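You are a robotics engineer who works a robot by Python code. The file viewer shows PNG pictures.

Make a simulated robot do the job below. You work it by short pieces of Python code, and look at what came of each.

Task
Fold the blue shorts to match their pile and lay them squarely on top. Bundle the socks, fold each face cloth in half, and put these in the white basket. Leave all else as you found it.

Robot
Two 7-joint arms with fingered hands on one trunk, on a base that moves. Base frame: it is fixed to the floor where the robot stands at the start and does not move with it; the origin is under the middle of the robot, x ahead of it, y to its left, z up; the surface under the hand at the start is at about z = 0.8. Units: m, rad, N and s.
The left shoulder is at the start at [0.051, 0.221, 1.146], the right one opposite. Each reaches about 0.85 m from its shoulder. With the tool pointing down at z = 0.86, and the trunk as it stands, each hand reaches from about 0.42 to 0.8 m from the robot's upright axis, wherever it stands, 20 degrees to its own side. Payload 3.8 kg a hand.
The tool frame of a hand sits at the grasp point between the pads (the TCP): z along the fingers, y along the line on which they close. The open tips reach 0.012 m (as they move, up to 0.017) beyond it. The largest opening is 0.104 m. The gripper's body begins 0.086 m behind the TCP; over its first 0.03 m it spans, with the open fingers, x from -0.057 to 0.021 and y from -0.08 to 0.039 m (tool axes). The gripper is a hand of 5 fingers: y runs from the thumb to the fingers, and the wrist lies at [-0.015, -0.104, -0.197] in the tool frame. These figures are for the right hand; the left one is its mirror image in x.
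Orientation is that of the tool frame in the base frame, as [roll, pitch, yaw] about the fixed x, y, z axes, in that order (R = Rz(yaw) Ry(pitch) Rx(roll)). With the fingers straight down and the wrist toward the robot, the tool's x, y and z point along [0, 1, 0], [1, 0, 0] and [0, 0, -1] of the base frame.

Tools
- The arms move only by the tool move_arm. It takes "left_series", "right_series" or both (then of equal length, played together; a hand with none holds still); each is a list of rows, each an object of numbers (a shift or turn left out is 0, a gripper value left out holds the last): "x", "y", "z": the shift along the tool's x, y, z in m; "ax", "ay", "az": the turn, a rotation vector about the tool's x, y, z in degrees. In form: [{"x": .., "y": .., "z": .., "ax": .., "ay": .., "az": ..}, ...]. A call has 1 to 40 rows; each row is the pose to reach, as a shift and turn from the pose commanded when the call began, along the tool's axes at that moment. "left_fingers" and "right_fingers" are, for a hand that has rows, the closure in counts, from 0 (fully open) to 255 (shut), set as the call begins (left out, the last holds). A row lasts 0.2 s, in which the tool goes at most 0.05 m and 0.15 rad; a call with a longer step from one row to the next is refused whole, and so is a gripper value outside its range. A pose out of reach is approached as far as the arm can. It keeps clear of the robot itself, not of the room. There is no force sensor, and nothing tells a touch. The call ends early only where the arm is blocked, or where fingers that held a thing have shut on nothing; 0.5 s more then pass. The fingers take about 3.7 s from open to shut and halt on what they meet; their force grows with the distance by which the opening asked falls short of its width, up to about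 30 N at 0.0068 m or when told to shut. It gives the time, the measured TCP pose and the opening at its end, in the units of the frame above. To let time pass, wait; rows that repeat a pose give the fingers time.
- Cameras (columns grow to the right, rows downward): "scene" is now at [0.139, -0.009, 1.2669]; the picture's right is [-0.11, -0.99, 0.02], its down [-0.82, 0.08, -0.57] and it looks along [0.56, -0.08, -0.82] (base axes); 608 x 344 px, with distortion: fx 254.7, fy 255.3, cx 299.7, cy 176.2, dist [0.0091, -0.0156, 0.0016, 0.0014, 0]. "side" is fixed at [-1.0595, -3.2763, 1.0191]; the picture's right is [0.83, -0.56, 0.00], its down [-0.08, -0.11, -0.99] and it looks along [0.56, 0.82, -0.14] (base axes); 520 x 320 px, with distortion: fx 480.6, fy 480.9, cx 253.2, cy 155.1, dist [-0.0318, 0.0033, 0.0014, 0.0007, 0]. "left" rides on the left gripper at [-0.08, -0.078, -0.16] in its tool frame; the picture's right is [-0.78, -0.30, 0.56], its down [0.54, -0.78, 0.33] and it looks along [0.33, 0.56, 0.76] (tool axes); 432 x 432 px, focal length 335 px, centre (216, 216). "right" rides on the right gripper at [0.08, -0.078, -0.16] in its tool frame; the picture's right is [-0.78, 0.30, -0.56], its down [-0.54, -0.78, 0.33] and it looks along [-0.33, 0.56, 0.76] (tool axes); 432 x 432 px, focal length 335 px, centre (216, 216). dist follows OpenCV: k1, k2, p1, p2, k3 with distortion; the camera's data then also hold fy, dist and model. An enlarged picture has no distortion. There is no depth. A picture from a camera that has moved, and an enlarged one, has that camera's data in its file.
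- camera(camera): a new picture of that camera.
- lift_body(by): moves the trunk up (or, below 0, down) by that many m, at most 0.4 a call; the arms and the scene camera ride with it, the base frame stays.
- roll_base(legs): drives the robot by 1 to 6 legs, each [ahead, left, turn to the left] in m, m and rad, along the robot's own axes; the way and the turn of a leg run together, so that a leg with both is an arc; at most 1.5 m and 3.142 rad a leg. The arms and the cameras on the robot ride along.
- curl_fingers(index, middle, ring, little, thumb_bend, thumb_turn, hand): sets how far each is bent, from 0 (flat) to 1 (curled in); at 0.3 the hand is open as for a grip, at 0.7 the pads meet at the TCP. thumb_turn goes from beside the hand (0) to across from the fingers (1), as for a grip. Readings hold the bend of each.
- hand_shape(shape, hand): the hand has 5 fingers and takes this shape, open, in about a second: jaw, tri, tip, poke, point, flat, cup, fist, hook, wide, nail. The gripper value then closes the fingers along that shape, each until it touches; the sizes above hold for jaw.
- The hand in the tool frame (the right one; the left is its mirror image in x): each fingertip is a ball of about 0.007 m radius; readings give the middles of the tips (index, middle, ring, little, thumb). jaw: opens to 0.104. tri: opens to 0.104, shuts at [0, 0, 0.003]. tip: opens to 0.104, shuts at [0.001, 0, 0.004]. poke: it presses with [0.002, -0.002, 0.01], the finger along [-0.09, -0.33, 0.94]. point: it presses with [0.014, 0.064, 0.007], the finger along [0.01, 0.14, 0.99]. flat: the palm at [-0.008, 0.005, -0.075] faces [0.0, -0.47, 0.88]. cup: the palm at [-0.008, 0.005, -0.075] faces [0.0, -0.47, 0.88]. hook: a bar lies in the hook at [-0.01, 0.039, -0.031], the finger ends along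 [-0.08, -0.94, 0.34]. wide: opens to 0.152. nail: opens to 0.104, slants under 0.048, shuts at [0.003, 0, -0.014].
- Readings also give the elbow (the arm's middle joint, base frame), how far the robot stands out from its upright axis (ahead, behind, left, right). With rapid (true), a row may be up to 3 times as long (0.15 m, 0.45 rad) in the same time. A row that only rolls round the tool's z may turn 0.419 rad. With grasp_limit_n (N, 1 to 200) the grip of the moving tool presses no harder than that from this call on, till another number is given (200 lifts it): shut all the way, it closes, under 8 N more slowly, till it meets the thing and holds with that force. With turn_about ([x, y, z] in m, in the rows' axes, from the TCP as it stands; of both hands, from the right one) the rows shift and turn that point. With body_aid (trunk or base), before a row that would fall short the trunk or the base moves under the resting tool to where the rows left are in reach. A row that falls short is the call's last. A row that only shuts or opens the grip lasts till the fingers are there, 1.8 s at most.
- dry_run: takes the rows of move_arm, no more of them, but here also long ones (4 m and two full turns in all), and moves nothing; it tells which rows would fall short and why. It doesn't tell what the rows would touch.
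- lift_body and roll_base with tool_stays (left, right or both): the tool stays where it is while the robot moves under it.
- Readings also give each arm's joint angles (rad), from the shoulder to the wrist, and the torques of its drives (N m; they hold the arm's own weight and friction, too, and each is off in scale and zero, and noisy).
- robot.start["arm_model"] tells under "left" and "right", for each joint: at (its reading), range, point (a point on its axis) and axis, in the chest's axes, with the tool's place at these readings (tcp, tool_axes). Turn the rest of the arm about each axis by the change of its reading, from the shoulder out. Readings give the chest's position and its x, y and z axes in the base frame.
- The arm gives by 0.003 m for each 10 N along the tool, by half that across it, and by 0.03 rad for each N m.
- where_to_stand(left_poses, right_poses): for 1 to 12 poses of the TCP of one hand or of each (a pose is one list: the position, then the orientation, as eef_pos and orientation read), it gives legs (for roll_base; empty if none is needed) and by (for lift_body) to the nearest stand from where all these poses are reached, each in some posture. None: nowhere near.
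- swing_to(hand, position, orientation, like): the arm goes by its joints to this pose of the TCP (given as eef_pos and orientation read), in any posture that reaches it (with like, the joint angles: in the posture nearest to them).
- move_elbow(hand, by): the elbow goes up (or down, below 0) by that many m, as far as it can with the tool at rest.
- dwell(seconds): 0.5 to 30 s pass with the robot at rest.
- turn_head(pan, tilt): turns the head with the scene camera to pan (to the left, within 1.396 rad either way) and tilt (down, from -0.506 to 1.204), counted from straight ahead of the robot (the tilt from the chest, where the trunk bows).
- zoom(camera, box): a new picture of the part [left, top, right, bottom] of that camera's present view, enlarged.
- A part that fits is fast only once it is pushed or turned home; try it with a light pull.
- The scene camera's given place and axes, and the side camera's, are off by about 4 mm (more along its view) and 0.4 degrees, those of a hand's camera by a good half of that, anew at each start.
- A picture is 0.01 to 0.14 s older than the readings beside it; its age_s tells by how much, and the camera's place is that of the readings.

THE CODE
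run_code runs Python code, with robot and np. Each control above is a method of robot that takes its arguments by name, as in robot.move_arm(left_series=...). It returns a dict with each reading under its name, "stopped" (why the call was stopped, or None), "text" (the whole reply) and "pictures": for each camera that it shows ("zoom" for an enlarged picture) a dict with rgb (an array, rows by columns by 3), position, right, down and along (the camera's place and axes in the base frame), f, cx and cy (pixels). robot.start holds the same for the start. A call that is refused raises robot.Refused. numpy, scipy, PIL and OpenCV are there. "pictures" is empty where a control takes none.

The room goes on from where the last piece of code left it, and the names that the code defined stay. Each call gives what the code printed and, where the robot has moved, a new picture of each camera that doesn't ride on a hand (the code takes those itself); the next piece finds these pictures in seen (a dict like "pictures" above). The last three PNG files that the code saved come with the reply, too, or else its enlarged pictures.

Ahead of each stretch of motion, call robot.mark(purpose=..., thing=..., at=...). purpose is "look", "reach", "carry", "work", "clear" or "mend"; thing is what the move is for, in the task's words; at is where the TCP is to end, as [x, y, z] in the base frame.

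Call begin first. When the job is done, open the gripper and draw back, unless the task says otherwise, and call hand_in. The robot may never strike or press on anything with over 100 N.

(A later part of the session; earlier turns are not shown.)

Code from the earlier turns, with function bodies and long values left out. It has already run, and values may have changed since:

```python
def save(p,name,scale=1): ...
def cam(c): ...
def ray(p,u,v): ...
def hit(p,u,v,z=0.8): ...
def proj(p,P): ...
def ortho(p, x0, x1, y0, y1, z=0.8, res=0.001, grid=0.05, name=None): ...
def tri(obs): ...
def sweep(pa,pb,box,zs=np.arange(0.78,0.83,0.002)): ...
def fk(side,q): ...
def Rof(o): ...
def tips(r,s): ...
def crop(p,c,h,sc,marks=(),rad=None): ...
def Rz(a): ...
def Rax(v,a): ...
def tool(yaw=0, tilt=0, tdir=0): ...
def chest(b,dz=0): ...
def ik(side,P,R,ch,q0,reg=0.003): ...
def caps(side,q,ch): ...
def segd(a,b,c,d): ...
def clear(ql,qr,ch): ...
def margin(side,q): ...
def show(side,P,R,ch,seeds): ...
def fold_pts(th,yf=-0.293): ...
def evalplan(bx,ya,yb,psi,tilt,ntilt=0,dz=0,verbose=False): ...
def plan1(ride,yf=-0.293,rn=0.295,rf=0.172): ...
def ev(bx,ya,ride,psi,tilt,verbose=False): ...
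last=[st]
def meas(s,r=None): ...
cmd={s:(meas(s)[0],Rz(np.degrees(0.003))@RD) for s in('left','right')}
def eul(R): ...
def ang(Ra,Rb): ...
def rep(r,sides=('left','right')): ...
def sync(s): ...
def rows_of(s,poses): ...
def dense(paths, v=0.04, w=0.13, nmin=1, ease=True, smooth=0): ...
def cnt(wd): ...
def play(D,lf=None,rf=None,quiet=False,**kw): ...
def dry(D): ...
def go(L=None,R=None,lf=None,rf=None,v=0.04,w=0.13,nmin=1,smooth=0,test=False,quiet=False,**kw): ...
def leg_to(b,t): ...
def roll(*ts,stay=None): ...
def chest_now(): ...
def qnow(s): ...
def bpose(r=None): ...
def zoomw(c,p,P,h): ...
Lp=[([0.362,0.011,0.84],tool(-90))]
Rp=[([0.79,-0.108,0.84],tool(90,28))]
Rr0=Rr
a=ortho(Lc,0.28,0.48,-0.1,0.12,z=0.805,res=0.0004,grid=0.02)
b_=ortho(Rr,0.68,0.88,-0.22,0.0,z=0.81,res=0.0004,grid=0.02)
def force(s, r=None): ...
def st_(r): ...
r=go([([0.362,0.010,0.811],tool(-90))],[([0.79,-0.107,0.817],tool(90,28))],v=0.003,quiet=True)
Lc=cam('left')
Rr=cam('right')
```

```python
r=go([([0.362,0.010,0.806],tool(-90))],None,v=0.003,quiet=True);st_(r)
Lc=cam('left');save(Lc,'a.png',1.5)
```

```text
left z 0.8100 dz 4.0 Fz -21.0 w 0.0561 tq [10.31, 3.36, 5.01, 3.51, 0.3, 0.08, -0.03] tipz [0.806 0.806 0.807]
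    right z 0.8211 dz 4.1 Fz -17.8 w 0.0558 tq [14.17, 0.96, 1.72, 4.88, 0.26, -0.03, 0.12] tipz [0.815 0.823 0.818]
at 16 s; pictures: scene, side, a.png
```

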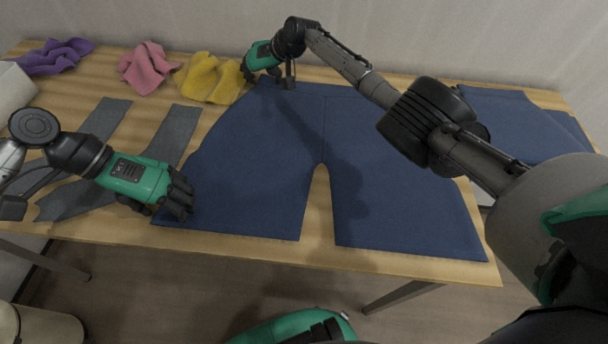

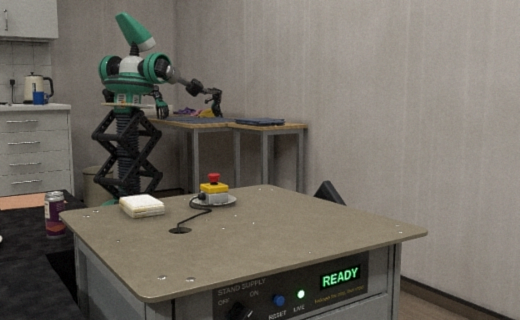

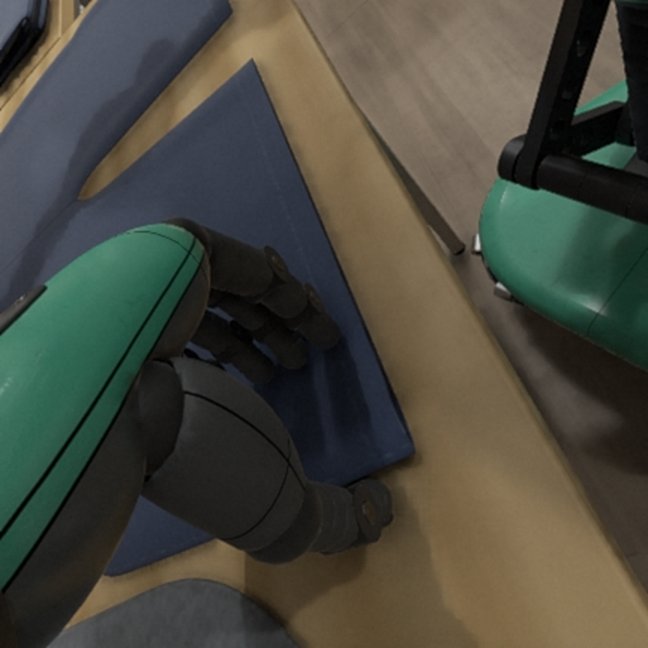

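```python
robot.mark(purpose='work',thing='blue shorts',at=[0.362,-0.012,0.806])
def pinch(shift,n=9,hold=3,**kw):
    D={}
    for s,d in shift.items():
        P,R=cmd[s];d=np.array(d,float)
        D[s]=[(P+d*min(1,(i+1)/n),R) for i in range(n+hold)]
    r=play(D,lf=255 if 'left' in D else None,rf=255 if 'right' in D else None,quiet=True,**kw);st_(r);return r
r=pinch({'left':[0,-0.022,0],'right':[0,-0.022,0]})
print(r['left_bend'],r['right_bend'],r['left_fingertips'],r['right_fingertips'])
def hands(name='h.png',sc=1.5):
    global Lc,Rr
    Lc=cam('left');Rr=cam('right');save(np.hstack([Lc['rgb'],Rr['rgb']]),name,sc)
hands()
```

```text
left z 0.8114 dz 5.4 Fz -18.0 w 0.0 tq [9.9, 3.08, 3.66, 2.59, 0.13, -0.07, 0.02] tipz [0.806 0.807 0.807]
    right z 0.8217 dz 4.7 Fz -16.5 w 0.0 tq [13.9, 3.43, 1.8, 3.02, -0.32, -0.18, 0.05] tipz [0.814 0.823 0.818]
[0.68, 0.7, 0.71, 0.72, 0.7, 1.0] [0.67, 0.71, 0.72, 0.72, 0.7, 1.0] [[-0.0058, 0.0039, 0.0055], [0.0115, 0.0058, 0.0039], [0.0286, -0.0007, 0.0013], [0.0413, 0.0017, -0.0118], [0.0008, -0.0094, 0.0044]] [[0.0064, 0.0059, 0.0051], [-0.0117, 0.0034, 0.0051], [-0.0264, 0.0, 0.0003], [-0.042, 0.0005, -0.0119], [0.0001, -0.0133, 0.0045]]
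at 19 s; pictures: scene, side, h.png
```

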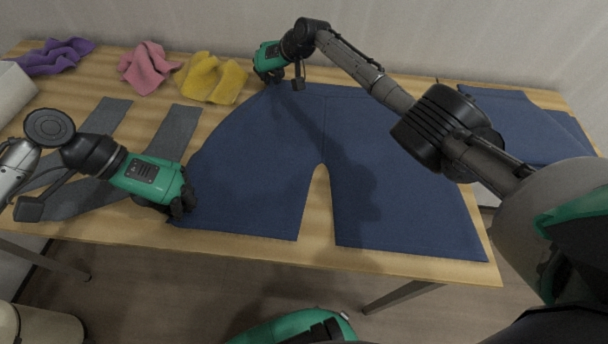

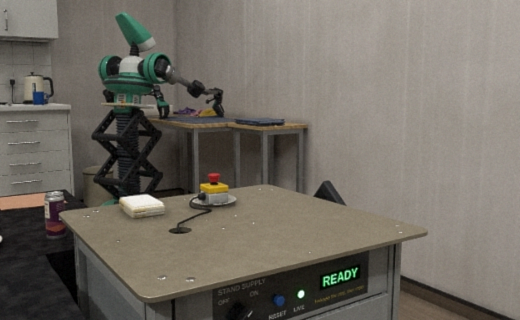

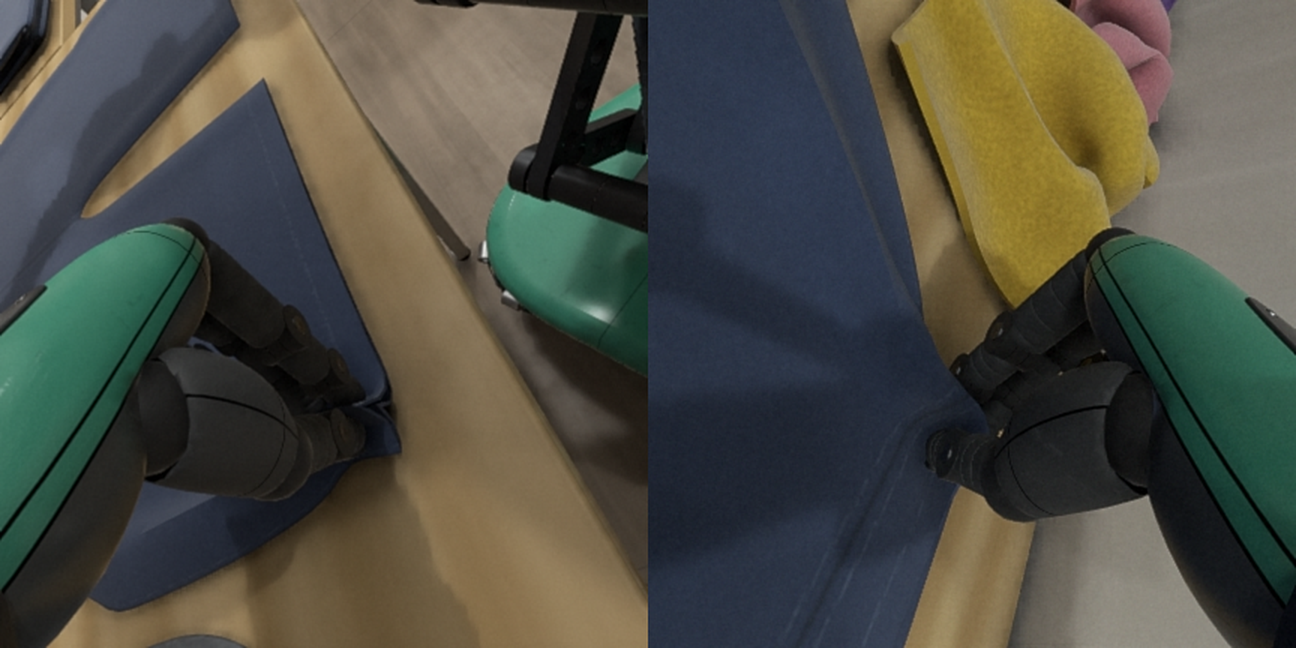

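```python
yf=-0.284;rn=0.270;rf=0.153;ride=0.16
zl,zr=0.812,0.822
tn=np.arccos(ride/2/rn);tf=np.arccos(ride/2/rf)
def arcA(s):
    a,b=s*tn,s*tf
    return ([0.362,yf+rn*np.cos(a),zl+(rn-0.003)*np.sin(a)],tool(-90)),([0.79,yf+rf*np.cos(b),zr+(rf-0.008)*np.sin(b)],tool(90,28))
A=[arcA(s) for s in np.linspace(0.1,1,10)]
go([a[0] for a in A],[a[1] for a in A],v=0.025,test=True)
robot.mark(purpose='work',thing='blue shorts',at=list(A[-1][0][0]))
r=go([a[0] for a in A[:3]],[a[1] for a in A[:3]],v=0.02)
hands()
```

```text
15 rows: every row is in reach
left fingertips at the last pose, as now bent (base frame): [[0.357, -0.208, 1.064], [0.375, -0.21, 1.065], [0.391, -0.204, 1.068], [0.405, -0.206, 1.081], [0.364, -0.195, 1.065]]
right fingertips at the last pose, as now bent (base frame): [[0.788, -0.198, 0.939], [0.803, -0.201, 0.947], [0.814, -0.204, 0.958], [0.821, -0.203, 0.976], [0.792, -0.215, 0.942]]
t 21.9 stopped None base [ 0.036 -0.277  0.442] chest z 1.1509
  L [ 0.362 -0.034  0.913] err mm [ 0.1 -0.8  1.6] rot 0.010 w 0.0 q [ 0.91  0.64 -0.7   1.89  1.62 -1.7  -0.98] elb [0.09  0.168 0.985]
  R [ 0.79  -0.139  0.866] err mm [ 0.  -0.5  0.1] rot 0.002 w 0.0 q [ 1.2   0.42 -0.77  0.92  1.13 -0.94 -1.11] elb [ 0.446 -0.438  1.03 ]
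at 22 s; pictures: scene, side, h.png
```

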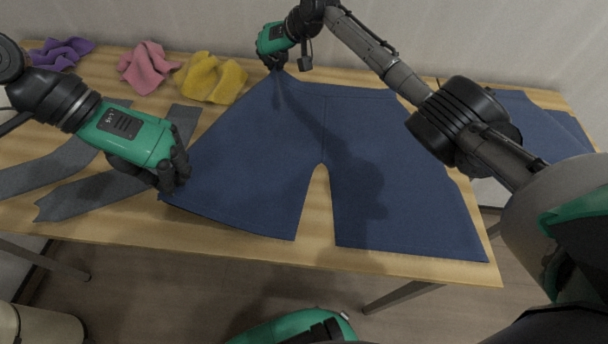

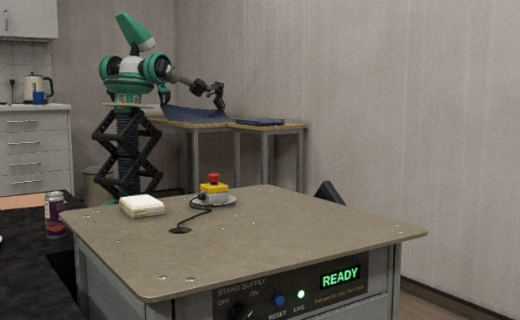

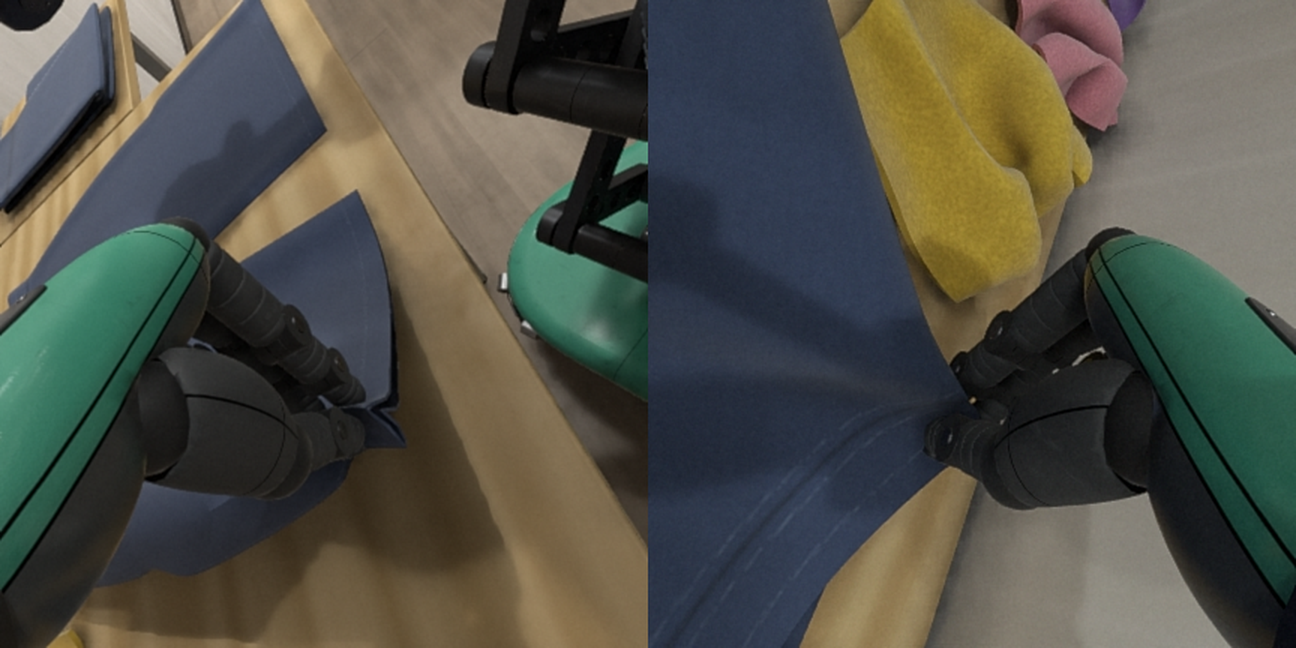

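```python
r=go([a[0] for a in A[3:]],[a[1] for a in A[3:]],v=0.025)
b=bpose()
robot.mark(purpose='work',thing='blue shorts',at=[0.362,yf-ride/2,1.067])
roll((b[0],b[1]-ride,np.degrees(b[2])))
hands()
Zs=robot.zoom(camera='side',box=[120,45,280,145])['pictures']['zoom'];save(Zs,'s.png',1.6)
```

```text
t 24.8 stopped None base [ 0.037 -0.276  0.442] chest z 1.1504
  L [ 0.364 -0.204  1.069] err mm [1.8 0.4 1.8] rot 0.012 w 0.0 q [ 1.35  0.22 -0.84  1.89  1.69 -1.7  -0.41] elb [0.221 0.102 1.059]
  R [ 0.79  -0.204  0.945] err mm [ 0.  -0.1 -0.2] rot 0.002 w 0.0 q [ 1.23  0.63 -0.72  1.15  1.21 -1.11 -1.05] elb [ 0.451 -0.497  1.05 ]
t 26.8 stopped None base [ 0.036 -0.438  0.444] chest z 1.1507
  L [ 0.363 -0.365  1.069] err mm [1.7 0.2 1.9] rot 0.011 w 0.0 q [ 1.34  0.22 -0.84  1.89  1.69 -1.7  -0.41] elb [ 0.22  -0.059  1.059]
  R [ 0.79  -0.364  0.946] err mm [0.1 0.2 0.1] rot 0.001 w 0.0 q [ 1.23  0.62 -0.72  1.14  1.21 -1.11 -1.06] elb [ 0.452 -0.656  1.05 ]
at 27 s; pictures: scene, side, h.png, s.png
```

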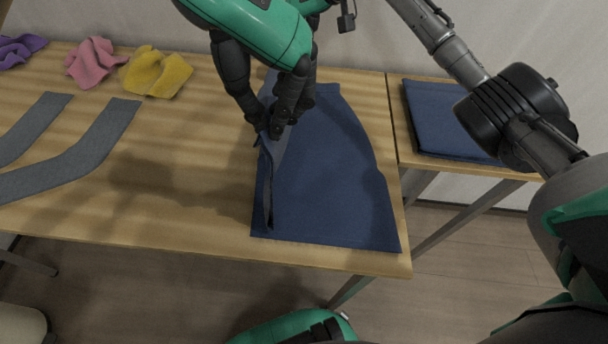

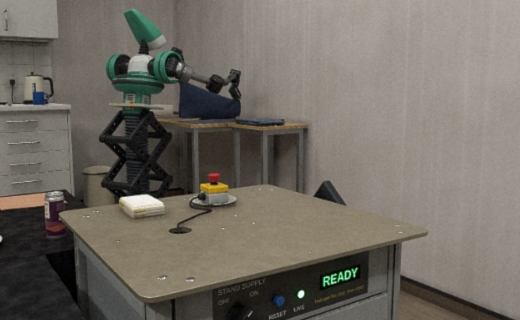

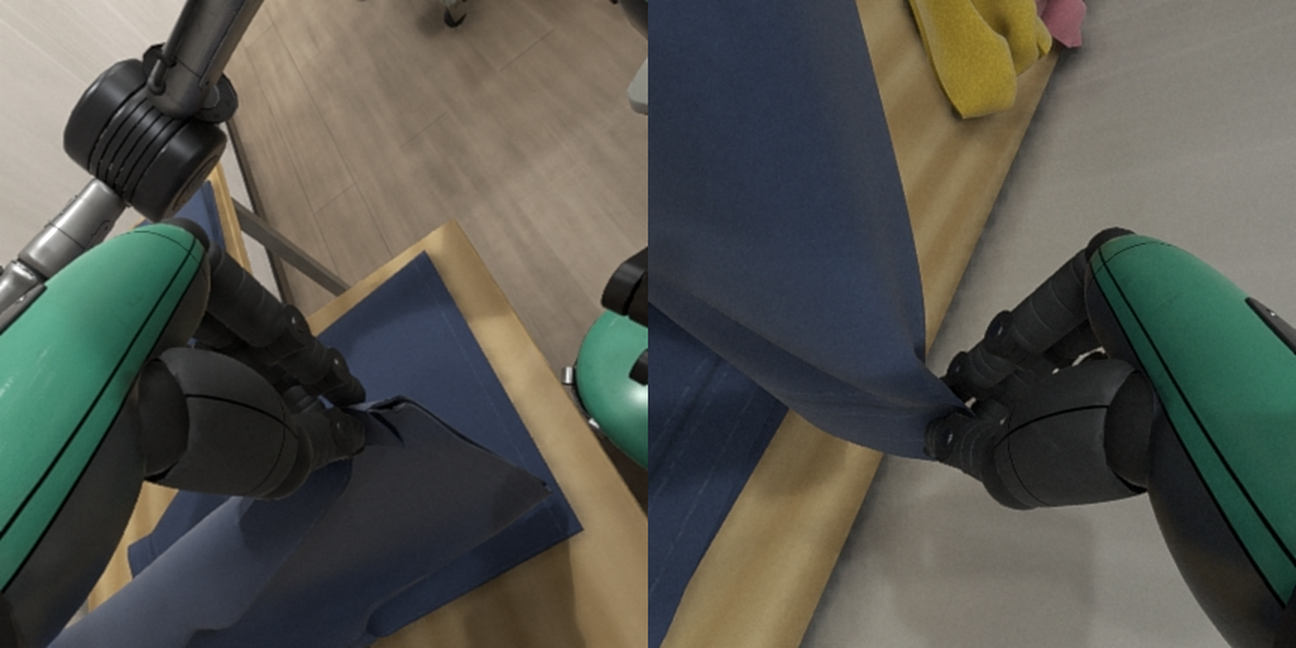

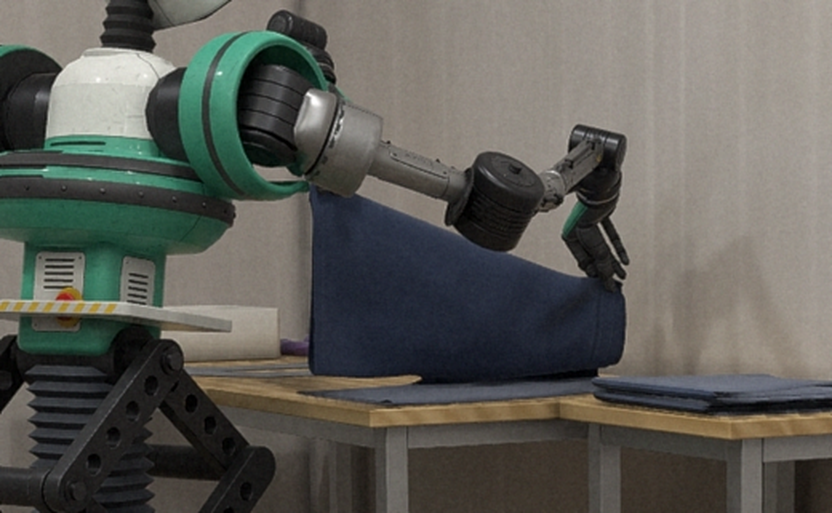

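```python
S=cam('scene')
Z=robot.zoom(camera='scene',box=[190,50,430,270])['pictures']['zoom'];save(Z,'z.png',2)
print(tri([(S,271,228),(Lc,549/1.5,491/1.5)]))
a=ortho(S,0.28,0.92,-0.66,-0.2,z=0.803,res=0.001);b_=ortho(Lc,0.28,0.92,-0.66,-0.2,z=0.803,res=0.001)
save(np.hstack([a,b_]),'a.png',1.3)
```

```text
(array([ 0.344, -0.353,  0.816]), [np.float64(0.004463931716328428), np.float64(0.004463931716328645)])
at 28 s; pictures: z.png, a.png
```

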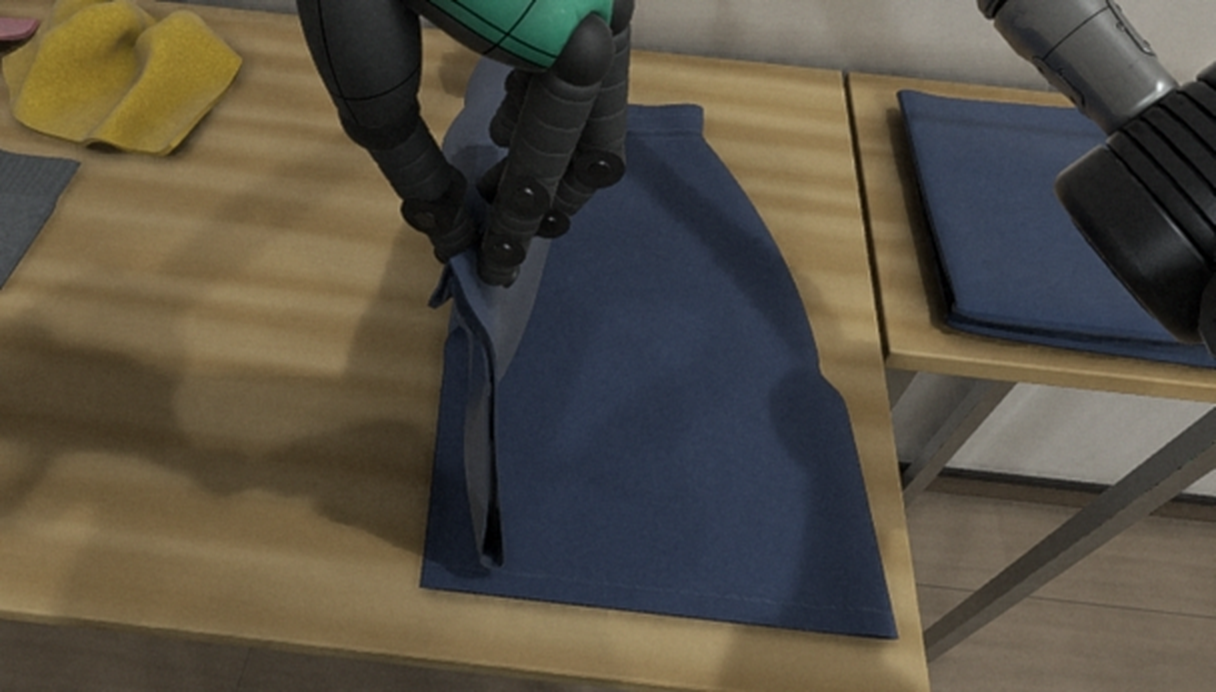

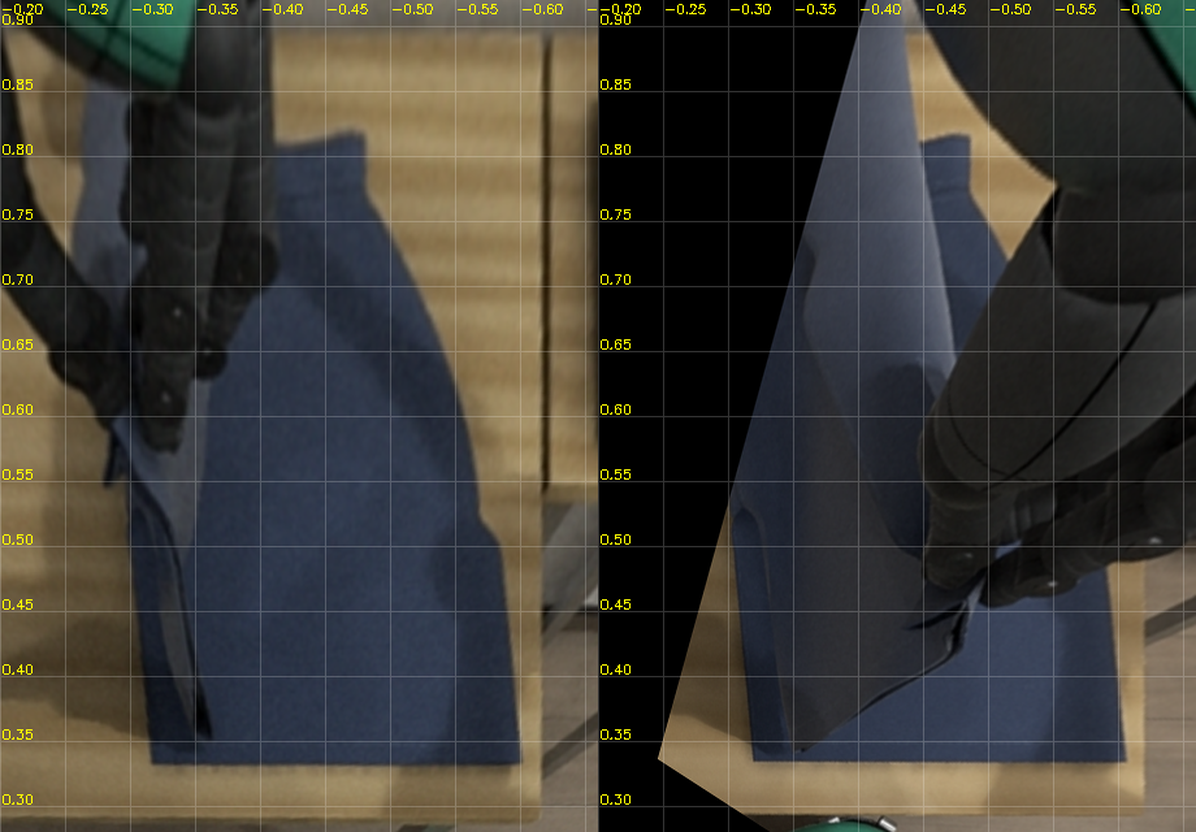

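```python
Lw=[([0.360,-0.335,1.056],tool(-90))];Rw=[([0.789,-0.360,0.943],tool(90,28))]
a0=np.arccos(-0.076/rf)
for s in np.linspace(0.12,1,9):
    a=np.radians(95+s*(176-95));b=a0+s*(np.radians(175)-a0)
    Lw.append(([0.361,-0.316+0.238*np.cos(a),0.808+0.243*np.sin(a)],tool(-90)))
    Rw.append(([0.789,yf+0.153*np.cos(b),0.820+0.143*np.sin(b)],tool(90,28)))
print(Lw[-1][0],Rw[-1][0])
d=go(Lw,Rw,v=0.025,test=True)
if 'every row is in reach' in d['text']:
    robot.mark(purpose='work',thing='blue shorts',at=list(Lw[-1][0]))
    go(Lw,Rw,v=0.025)
    hands();S=cam('scene');ortho(S,0.28,0.92,-0.66,-0.2,z=0.808,res=0.001,name='a.png')
```

```text
[0.361, np.float64(-0.5534202439618381), np.float64(0.8249508231198226)] [0.789, np.float64(-0.43641778880803705), np.float64(0.8324632712129151)]
16 rows: every row is in reach
left fingertips at the last pose, as now bent (base frame): [[0.355, -0.558, 0.823], [0.373, -0.559, 0.824], [0.389, -0.554, 0.826], [0.403, -0.555, 0.839], [0.362, -0.544, 0.824]]
right fingertips at the last pose, as now bent (base frame): [[0.785, -0.429, 0.825], [0.801, -0.433, 0.832], [0.813, -0.436, 0.846], [0.82, -0.435, 0.863], [0.788, -0.445, 0.828]]
t 31.6 stopped None base [ 0.036 -0.437  0.444] chest z 1.1503
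  L [ 0.361 -0.553  0.828] err mm [-0.2  0.4  3. ] rot 0.010 w 0.0 q [ 1.3  -0.06 -1.59  1.63  1.38 -1.   -0.38] elb [ 0.247 -0.145  1.026]
  R [ 0.789 -0.435  0.834] err mm [-0.1  1.   1. ] rot 0.003 w 0.0 q [ 0.97  0.74 -0.66  1.15  1.32 -0.94 -1.27] elb [ 0.422 -0.7    1.008]
at 32 s; pictures: scene, side, h.png, a.png
```

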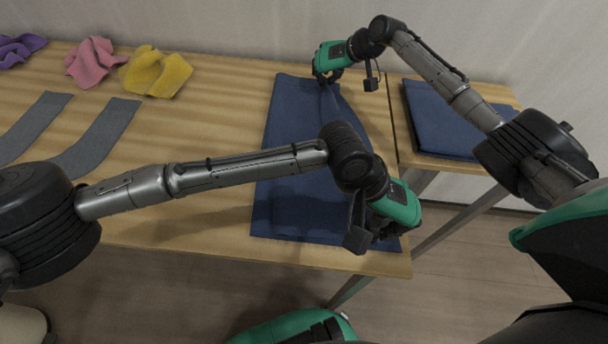

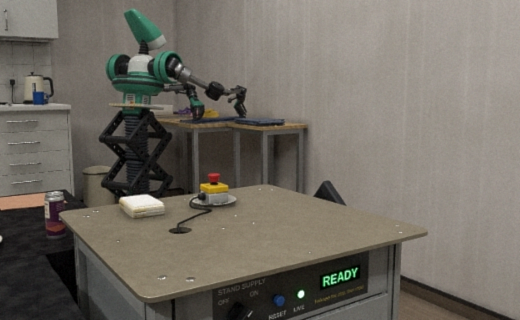

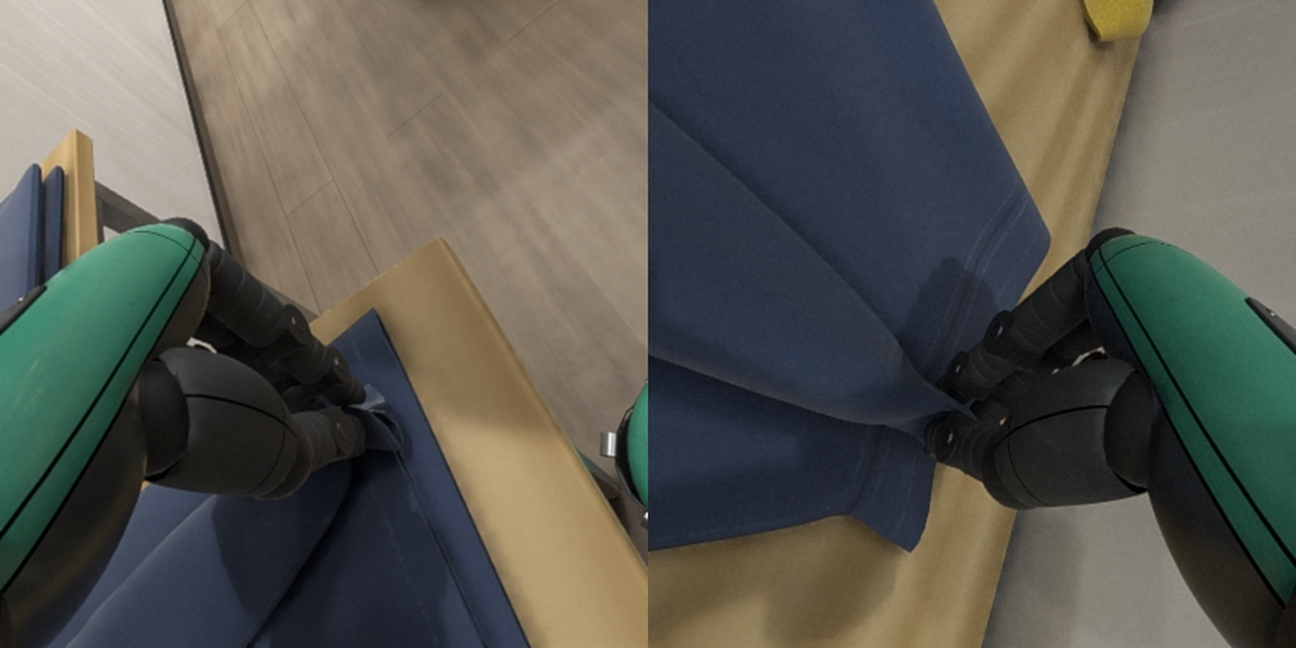

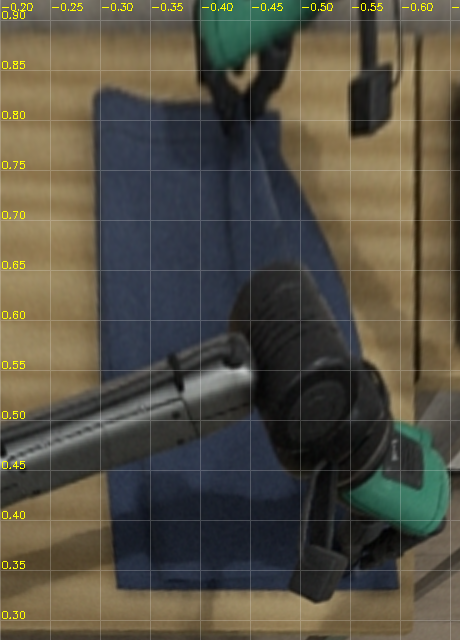

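```python
Pl,Rl=cmd['left'];Pr,Rr_=cmd['right']
robot.mark(purpose='clear',thing='blue shorts',at=(Pl+[0,-0.05,0.05]).tolist())
prof=[(-0.003,0),(-0.006,0),(-0.009,0),(-0.012,0),(-0.016,0),(-0.022,0),(-0.030,0.001),(-0.040,0.003),(-0.050,0.008),(-0.056,0.022),(-0.056,0.04),(-0.054,0.05)]
D={'left':[(Pl+[0,a,b],Rl) for a,b in prof],'right':[(Pr+[0,a,b],Rr_) for a,b in prof]}
d=dry(D)
if 'every row is in reach' in d['text']:
    play(D,lf=cnt(0.04),rf=cnt(0.04))
    hands();S=cam('scene');ortho(S,0.28,0.92,-0.66,-0.2,z=0.808,res=0.001,name='a.png')
```

```text
12 rows: every row is in reach
left fingertips at the last pose, as now bent (base frame): [[0.356, -0.612, 0.873], [0.374, -0.613, 0.874], [0.389, -0.607, 0.877], [0.404, -0.609, 0.89], [0.363, -0.598, 0.874]]
right fingertips at the last pose, as now bent (base frame): [[0.785, -0.483, 0.875], [0.801, -0.487, 0.882], [0.813, -0.49, 0.896], [0.82, -0.488, 0.913], [0.788, -0.499, 0.878]]
t 34.5 stopped None base [ 0.036 -0.437  0.444] chest z 1.1507
  L [ 0.362 -0.606  0.878] err mm [1.  1.1 2.6] rot 0.010 w 0.0409 q [ 1.35 -0.24 -1.53  1.53  1.4  -1.06 -0.3 ] elb [ 0.264 -0.193  1.049]
  R [ 0.789 -0.489  0.883] err mm [-0.1  1.6  0.5] rot 0.003 w 0.0413 q [ 0.96  0.87 -0.58  1.24  1.4  -1.04 -1.28] elb [ 0.416 -0.737  1.026]
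at 35 s; pictures: scene, side, h.png, a.png
```

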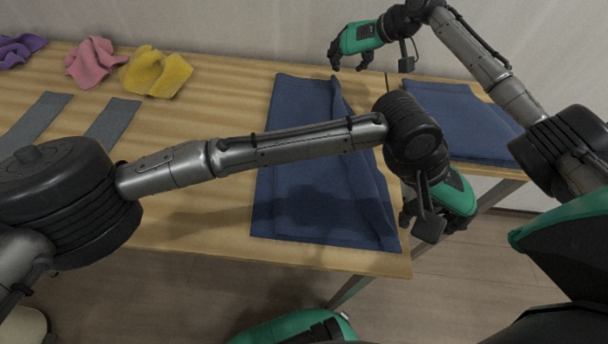

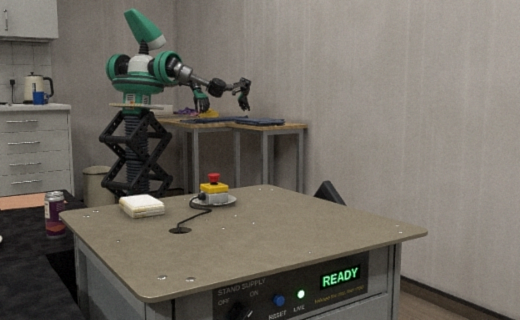

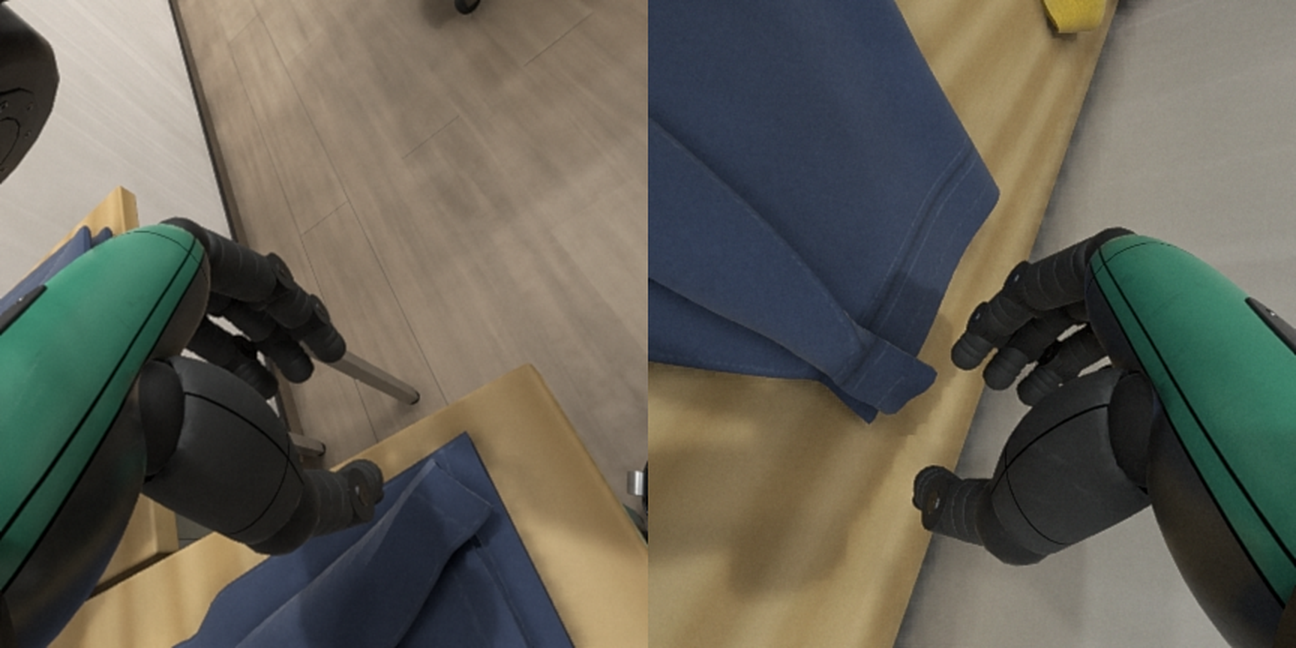

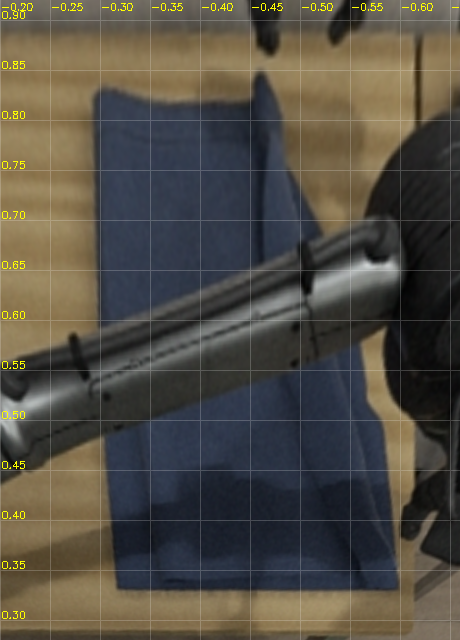

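```python
Z=robot.zoom(camera='scene',box=[235,150,425,265])['pictures']['zoom'];save(Z,'z.png',2)
a=ortho(Rr,0.60,0.88,-0.56,-0.26,z=0.818,res=0.0005,grid=0.02);b_=ortho(Z,0.30,0.58,-0.63,-0.28,z=0.81,res=0.0005,grid=0.02)
save(np.hstack([a,b_]),'a.png')
Zs=robot.zoom(camera='side',box=[165,100,245,140])['pictures']['zoom'];save(Zs,'s.png',2)
```

```text
at 35 s; pictures: z.png, a.png, s.png
```

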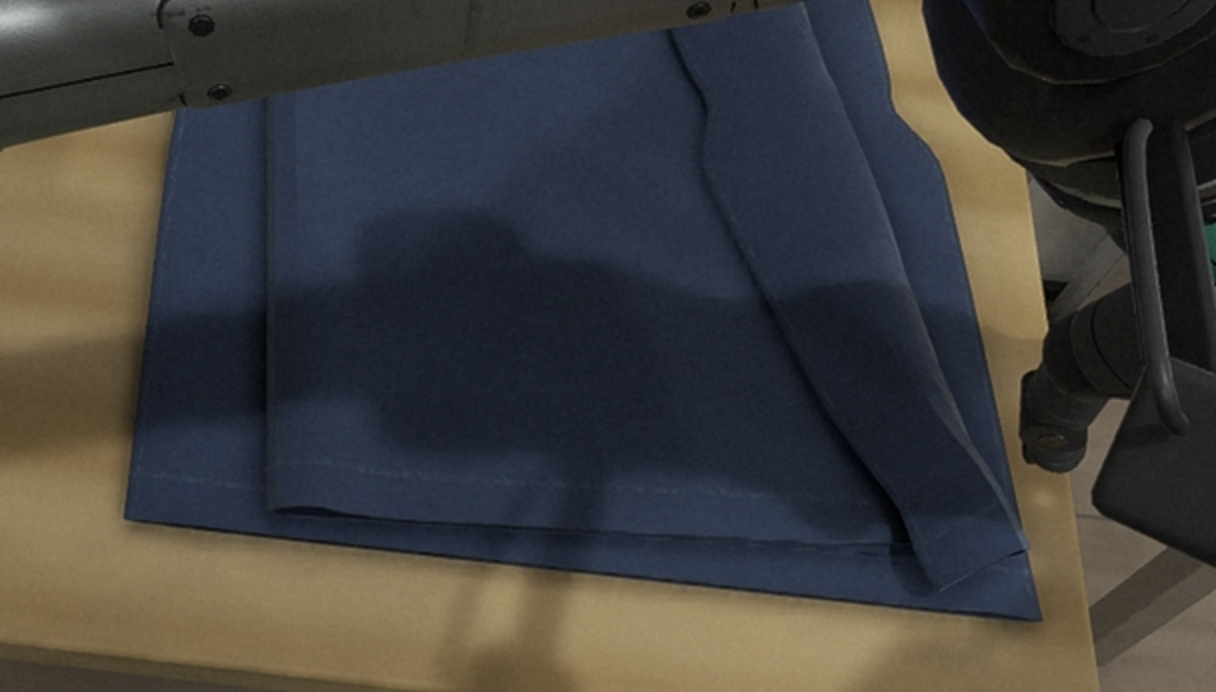

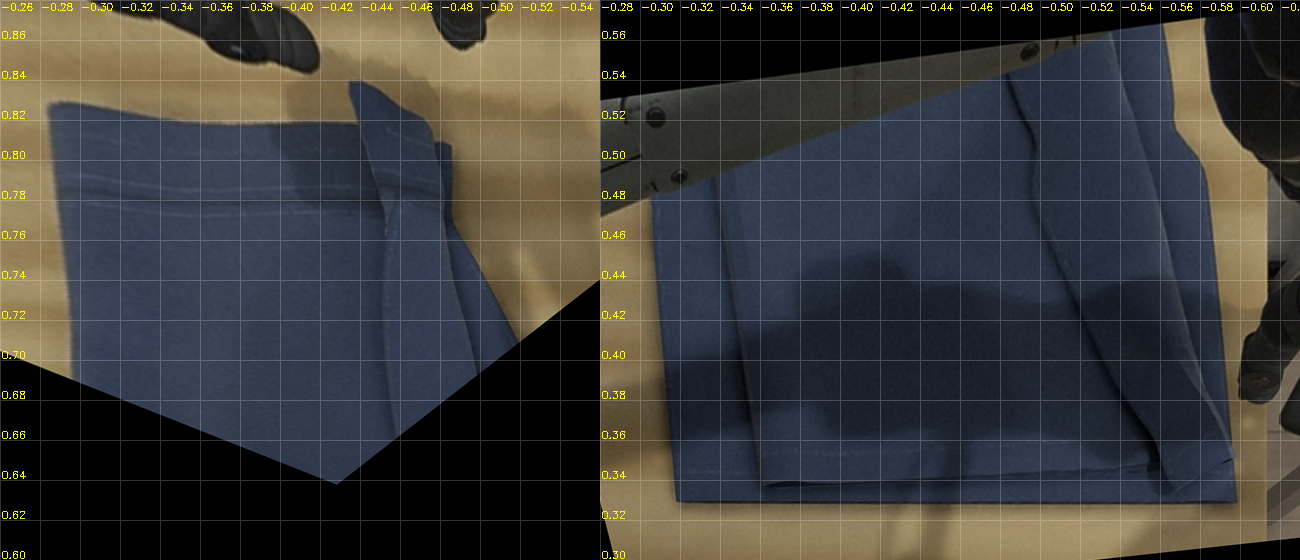

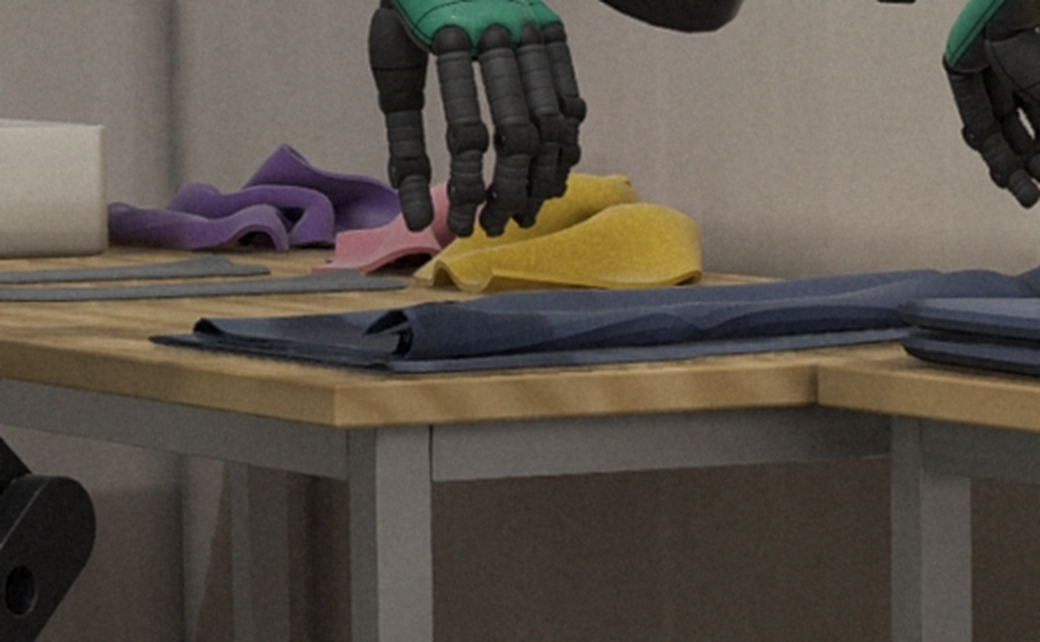

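```python
robot.mark(purpose='mend',thing='blue shorts',at=[0.425,-0.358,0.835])
TL=tool(-90,3,-90)   # fingers lean 3 deg toward -y: the thumb side is 3 mm lower
print(TL@[0,-0.028,0.003],TL@[0,0.028,0.004])
Lw=[([0.40,-0.44,0.875],tool(-90)),([0.425,-0.358,0.835],TL)]
Rw=[([0.66,-0.47,0.885],tool(90,16)),([0.60,-0.45,0.87],tool(90,8))]
d=go(Lw,Rw,smooth=1,test=True)
if 'every row is in reach' in d['text']:
    go(Lw,Rw,smooth=1,lf=cnt(0.04),rf=cnt(0.06))
    hands();S=cam('scene')
    a=ortho(S,0.28,0.88,-0.66,-0.22,z=0.81,res=0.001);b_=ortho(Lc,0.28,0.88,-0.66,-0.22,z=0.81,res=0.001);c=ortho(Rr,0.28,0.88,-0.66,-0.22,z=0.815,res=0.001)
    save(np.hstack([a,b_,c]),'a.png')
```

```text
[-0.     0.028 -0.004] [ 0.    -0.028 -0.003]
8 rows: every row is in reach
left fingertips at the last pose, as now bent (base frame): [[0.419, -0.385, 0.834], [0.436, -0.386, 0.834], [0.453, -0.384, 0.838], [0.468, -0.385, 0.851], [0.424, -0.33, 0.832]]
right fingertips at the last pose, as now bent (base frame): [[0.595, -0.422, 0.866], [0.611, -0.422, 0.868], [0.627, -0.421, 0.874], [0.64, -0.42, 0.888], [0.6, -0.477, 0.868]]
t 36.6 stopped None base [ 0.036 -0.437  0.444] chest z 1.1506
  L [ 0.425 -0.357  0.836] err mm [-0.4  1.   0.5] rot 0.009 w 0.0409 q [ 1.28  0.38 -1.4   1.63  1.71 -1.13 -0.91] elb [ 0.187 -0.032  1.031]
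  R [ 0.6   -0.448  0.87 ] err mm [-0.1  1.6  0.4] rot 0.002 w 0.0587 q [ 0.71  1.11 -0.59  1.85  1.5  -1.11 -0.72] elb [ 0.375 -0.802  1.037]
at 37 s; pictures: scene, side, h.png, a.png
```

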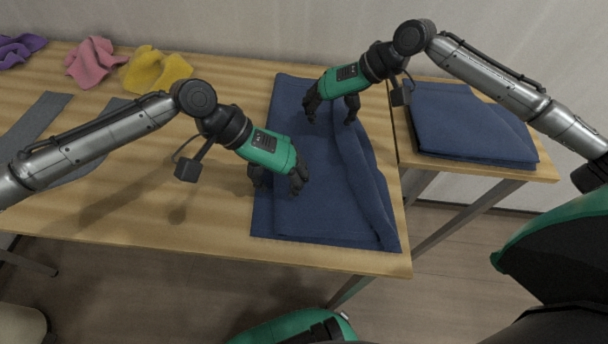

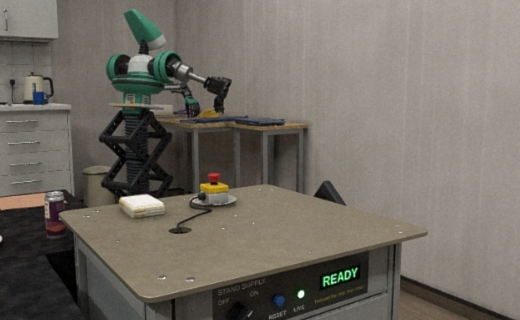

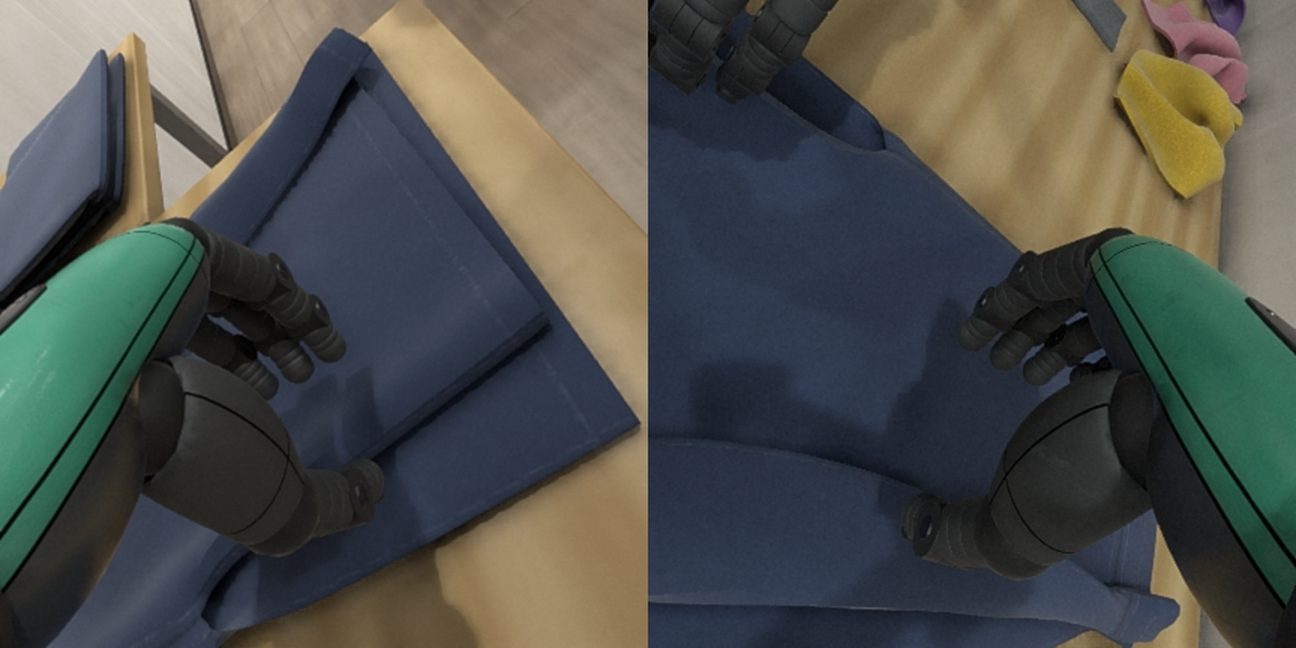

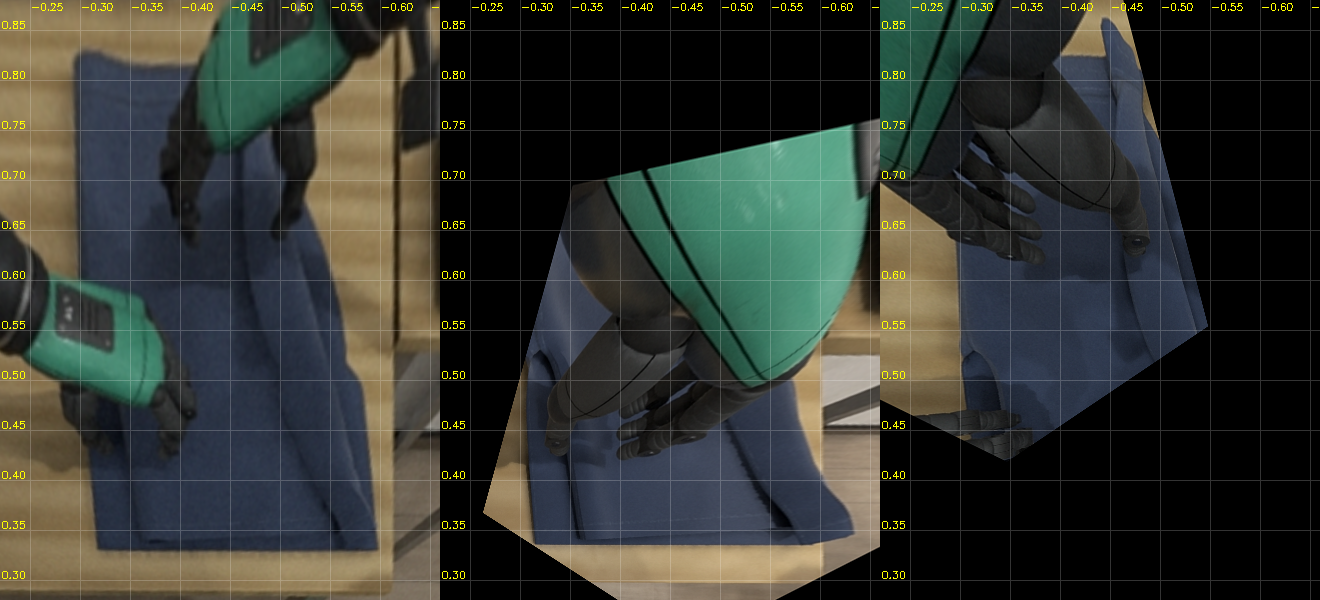

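```python
robot.mark(purpose='mend',thing='blue shorts',at=[0.425,-0.359,0.813])
st_(last[0])
r=go([([0.425,-0.359,0.8125],TL)],None,v=0.008,quiet=True);st_(r)
Lc=cam('left');save(Lc,'a.png',1.5)
```

```text
left z 0.8355 dz 0.5 Fz -27.7 w 0.0409 tq [15.07, -1.39, 7.73, 2.82, 0.58, 0.53, 0.06] tipz [0.833 0.833 0.831]
    right z 0.8704 dz 0.4 Fz -19.1 w 0.0587 tq [10.49, 6.08, 5.44, 3.13, 0.4, 0.33, 0.07] tipz [0.866 0.868 0.868]
    left z 0.8139 dz 1.4 Fz -26.4 w 0.0409 tq [14.13, -1.87, 7.21, 3.43, 0.55, 0.54, -0.03] tipz [0.811 0.811 0.809]
    right z 0.8705 dz 0.5 Fz -18.7 w 0.0587 tq [10.24, 6.47, 5.21, 3.39, 0.31, 0.4, 0.09] tipz [0.866 0.868 0.868]
at 38 s; pictures: scene, side, a.png
```

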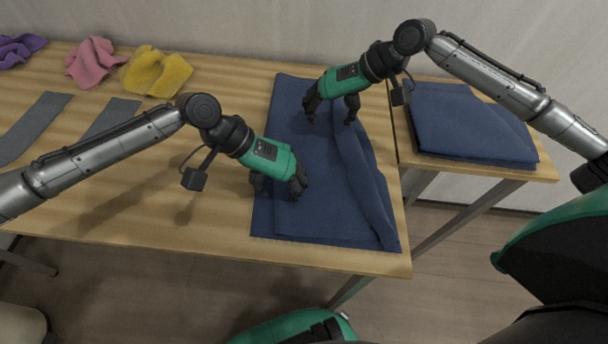

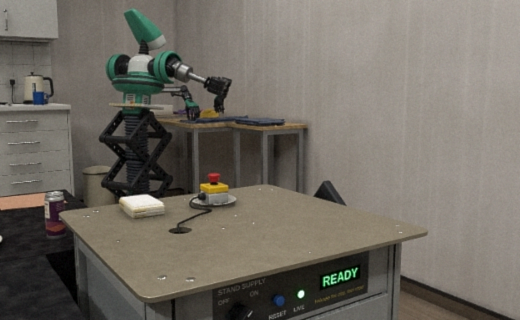

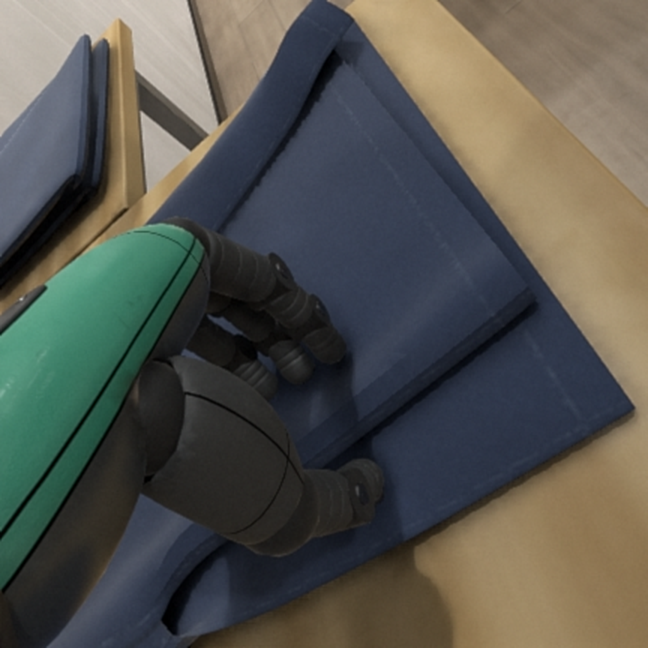

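```python
r=pinch({'left':[0,-0.003,0.001]},n=7,hold=2)
Lc=cam('left');A_=Lc
robot.mark(purpose='mend',thing='blue shorts',at=[0.423,-0.352,0.828])
r=go([([0.424,-0.354,0.828],TL)],None,v=0.01)
Lc=cam('left');save(np.hstack([A_['rgb'],Lc['rgb']]),'a.png',1.5)
```

```text
left z 0.8157 dz 2.2 Fz -23.8 w 0.0 tq [13.56, -1.44, 6.11, 2.66, 0.43, 0.39, -0.07] tipz [0.812 0.813 0.811]
    right z 0.8705 dz 0.5 Fz -19.1 w 0.0587 tq [10.47, 6.29, 5.32, 3.31, 0.34, 0.37, 0.08] tipz [0.866 0.868 0.868]
t 42.5 stopped None base [ 0.036 -0.437  0.444] chest z 1.1505
  L [ 0.424 -0.353  0.829] err mm [0.  1.1 1.1] rot 0.010 w 0.0 q [ 1.26  0.38 -1.4   1.63  1.7  -1.13 -0.92] elb [ 0.183 -0.031  1.027]
at 43 s; pictures: scene, side, a.png
```

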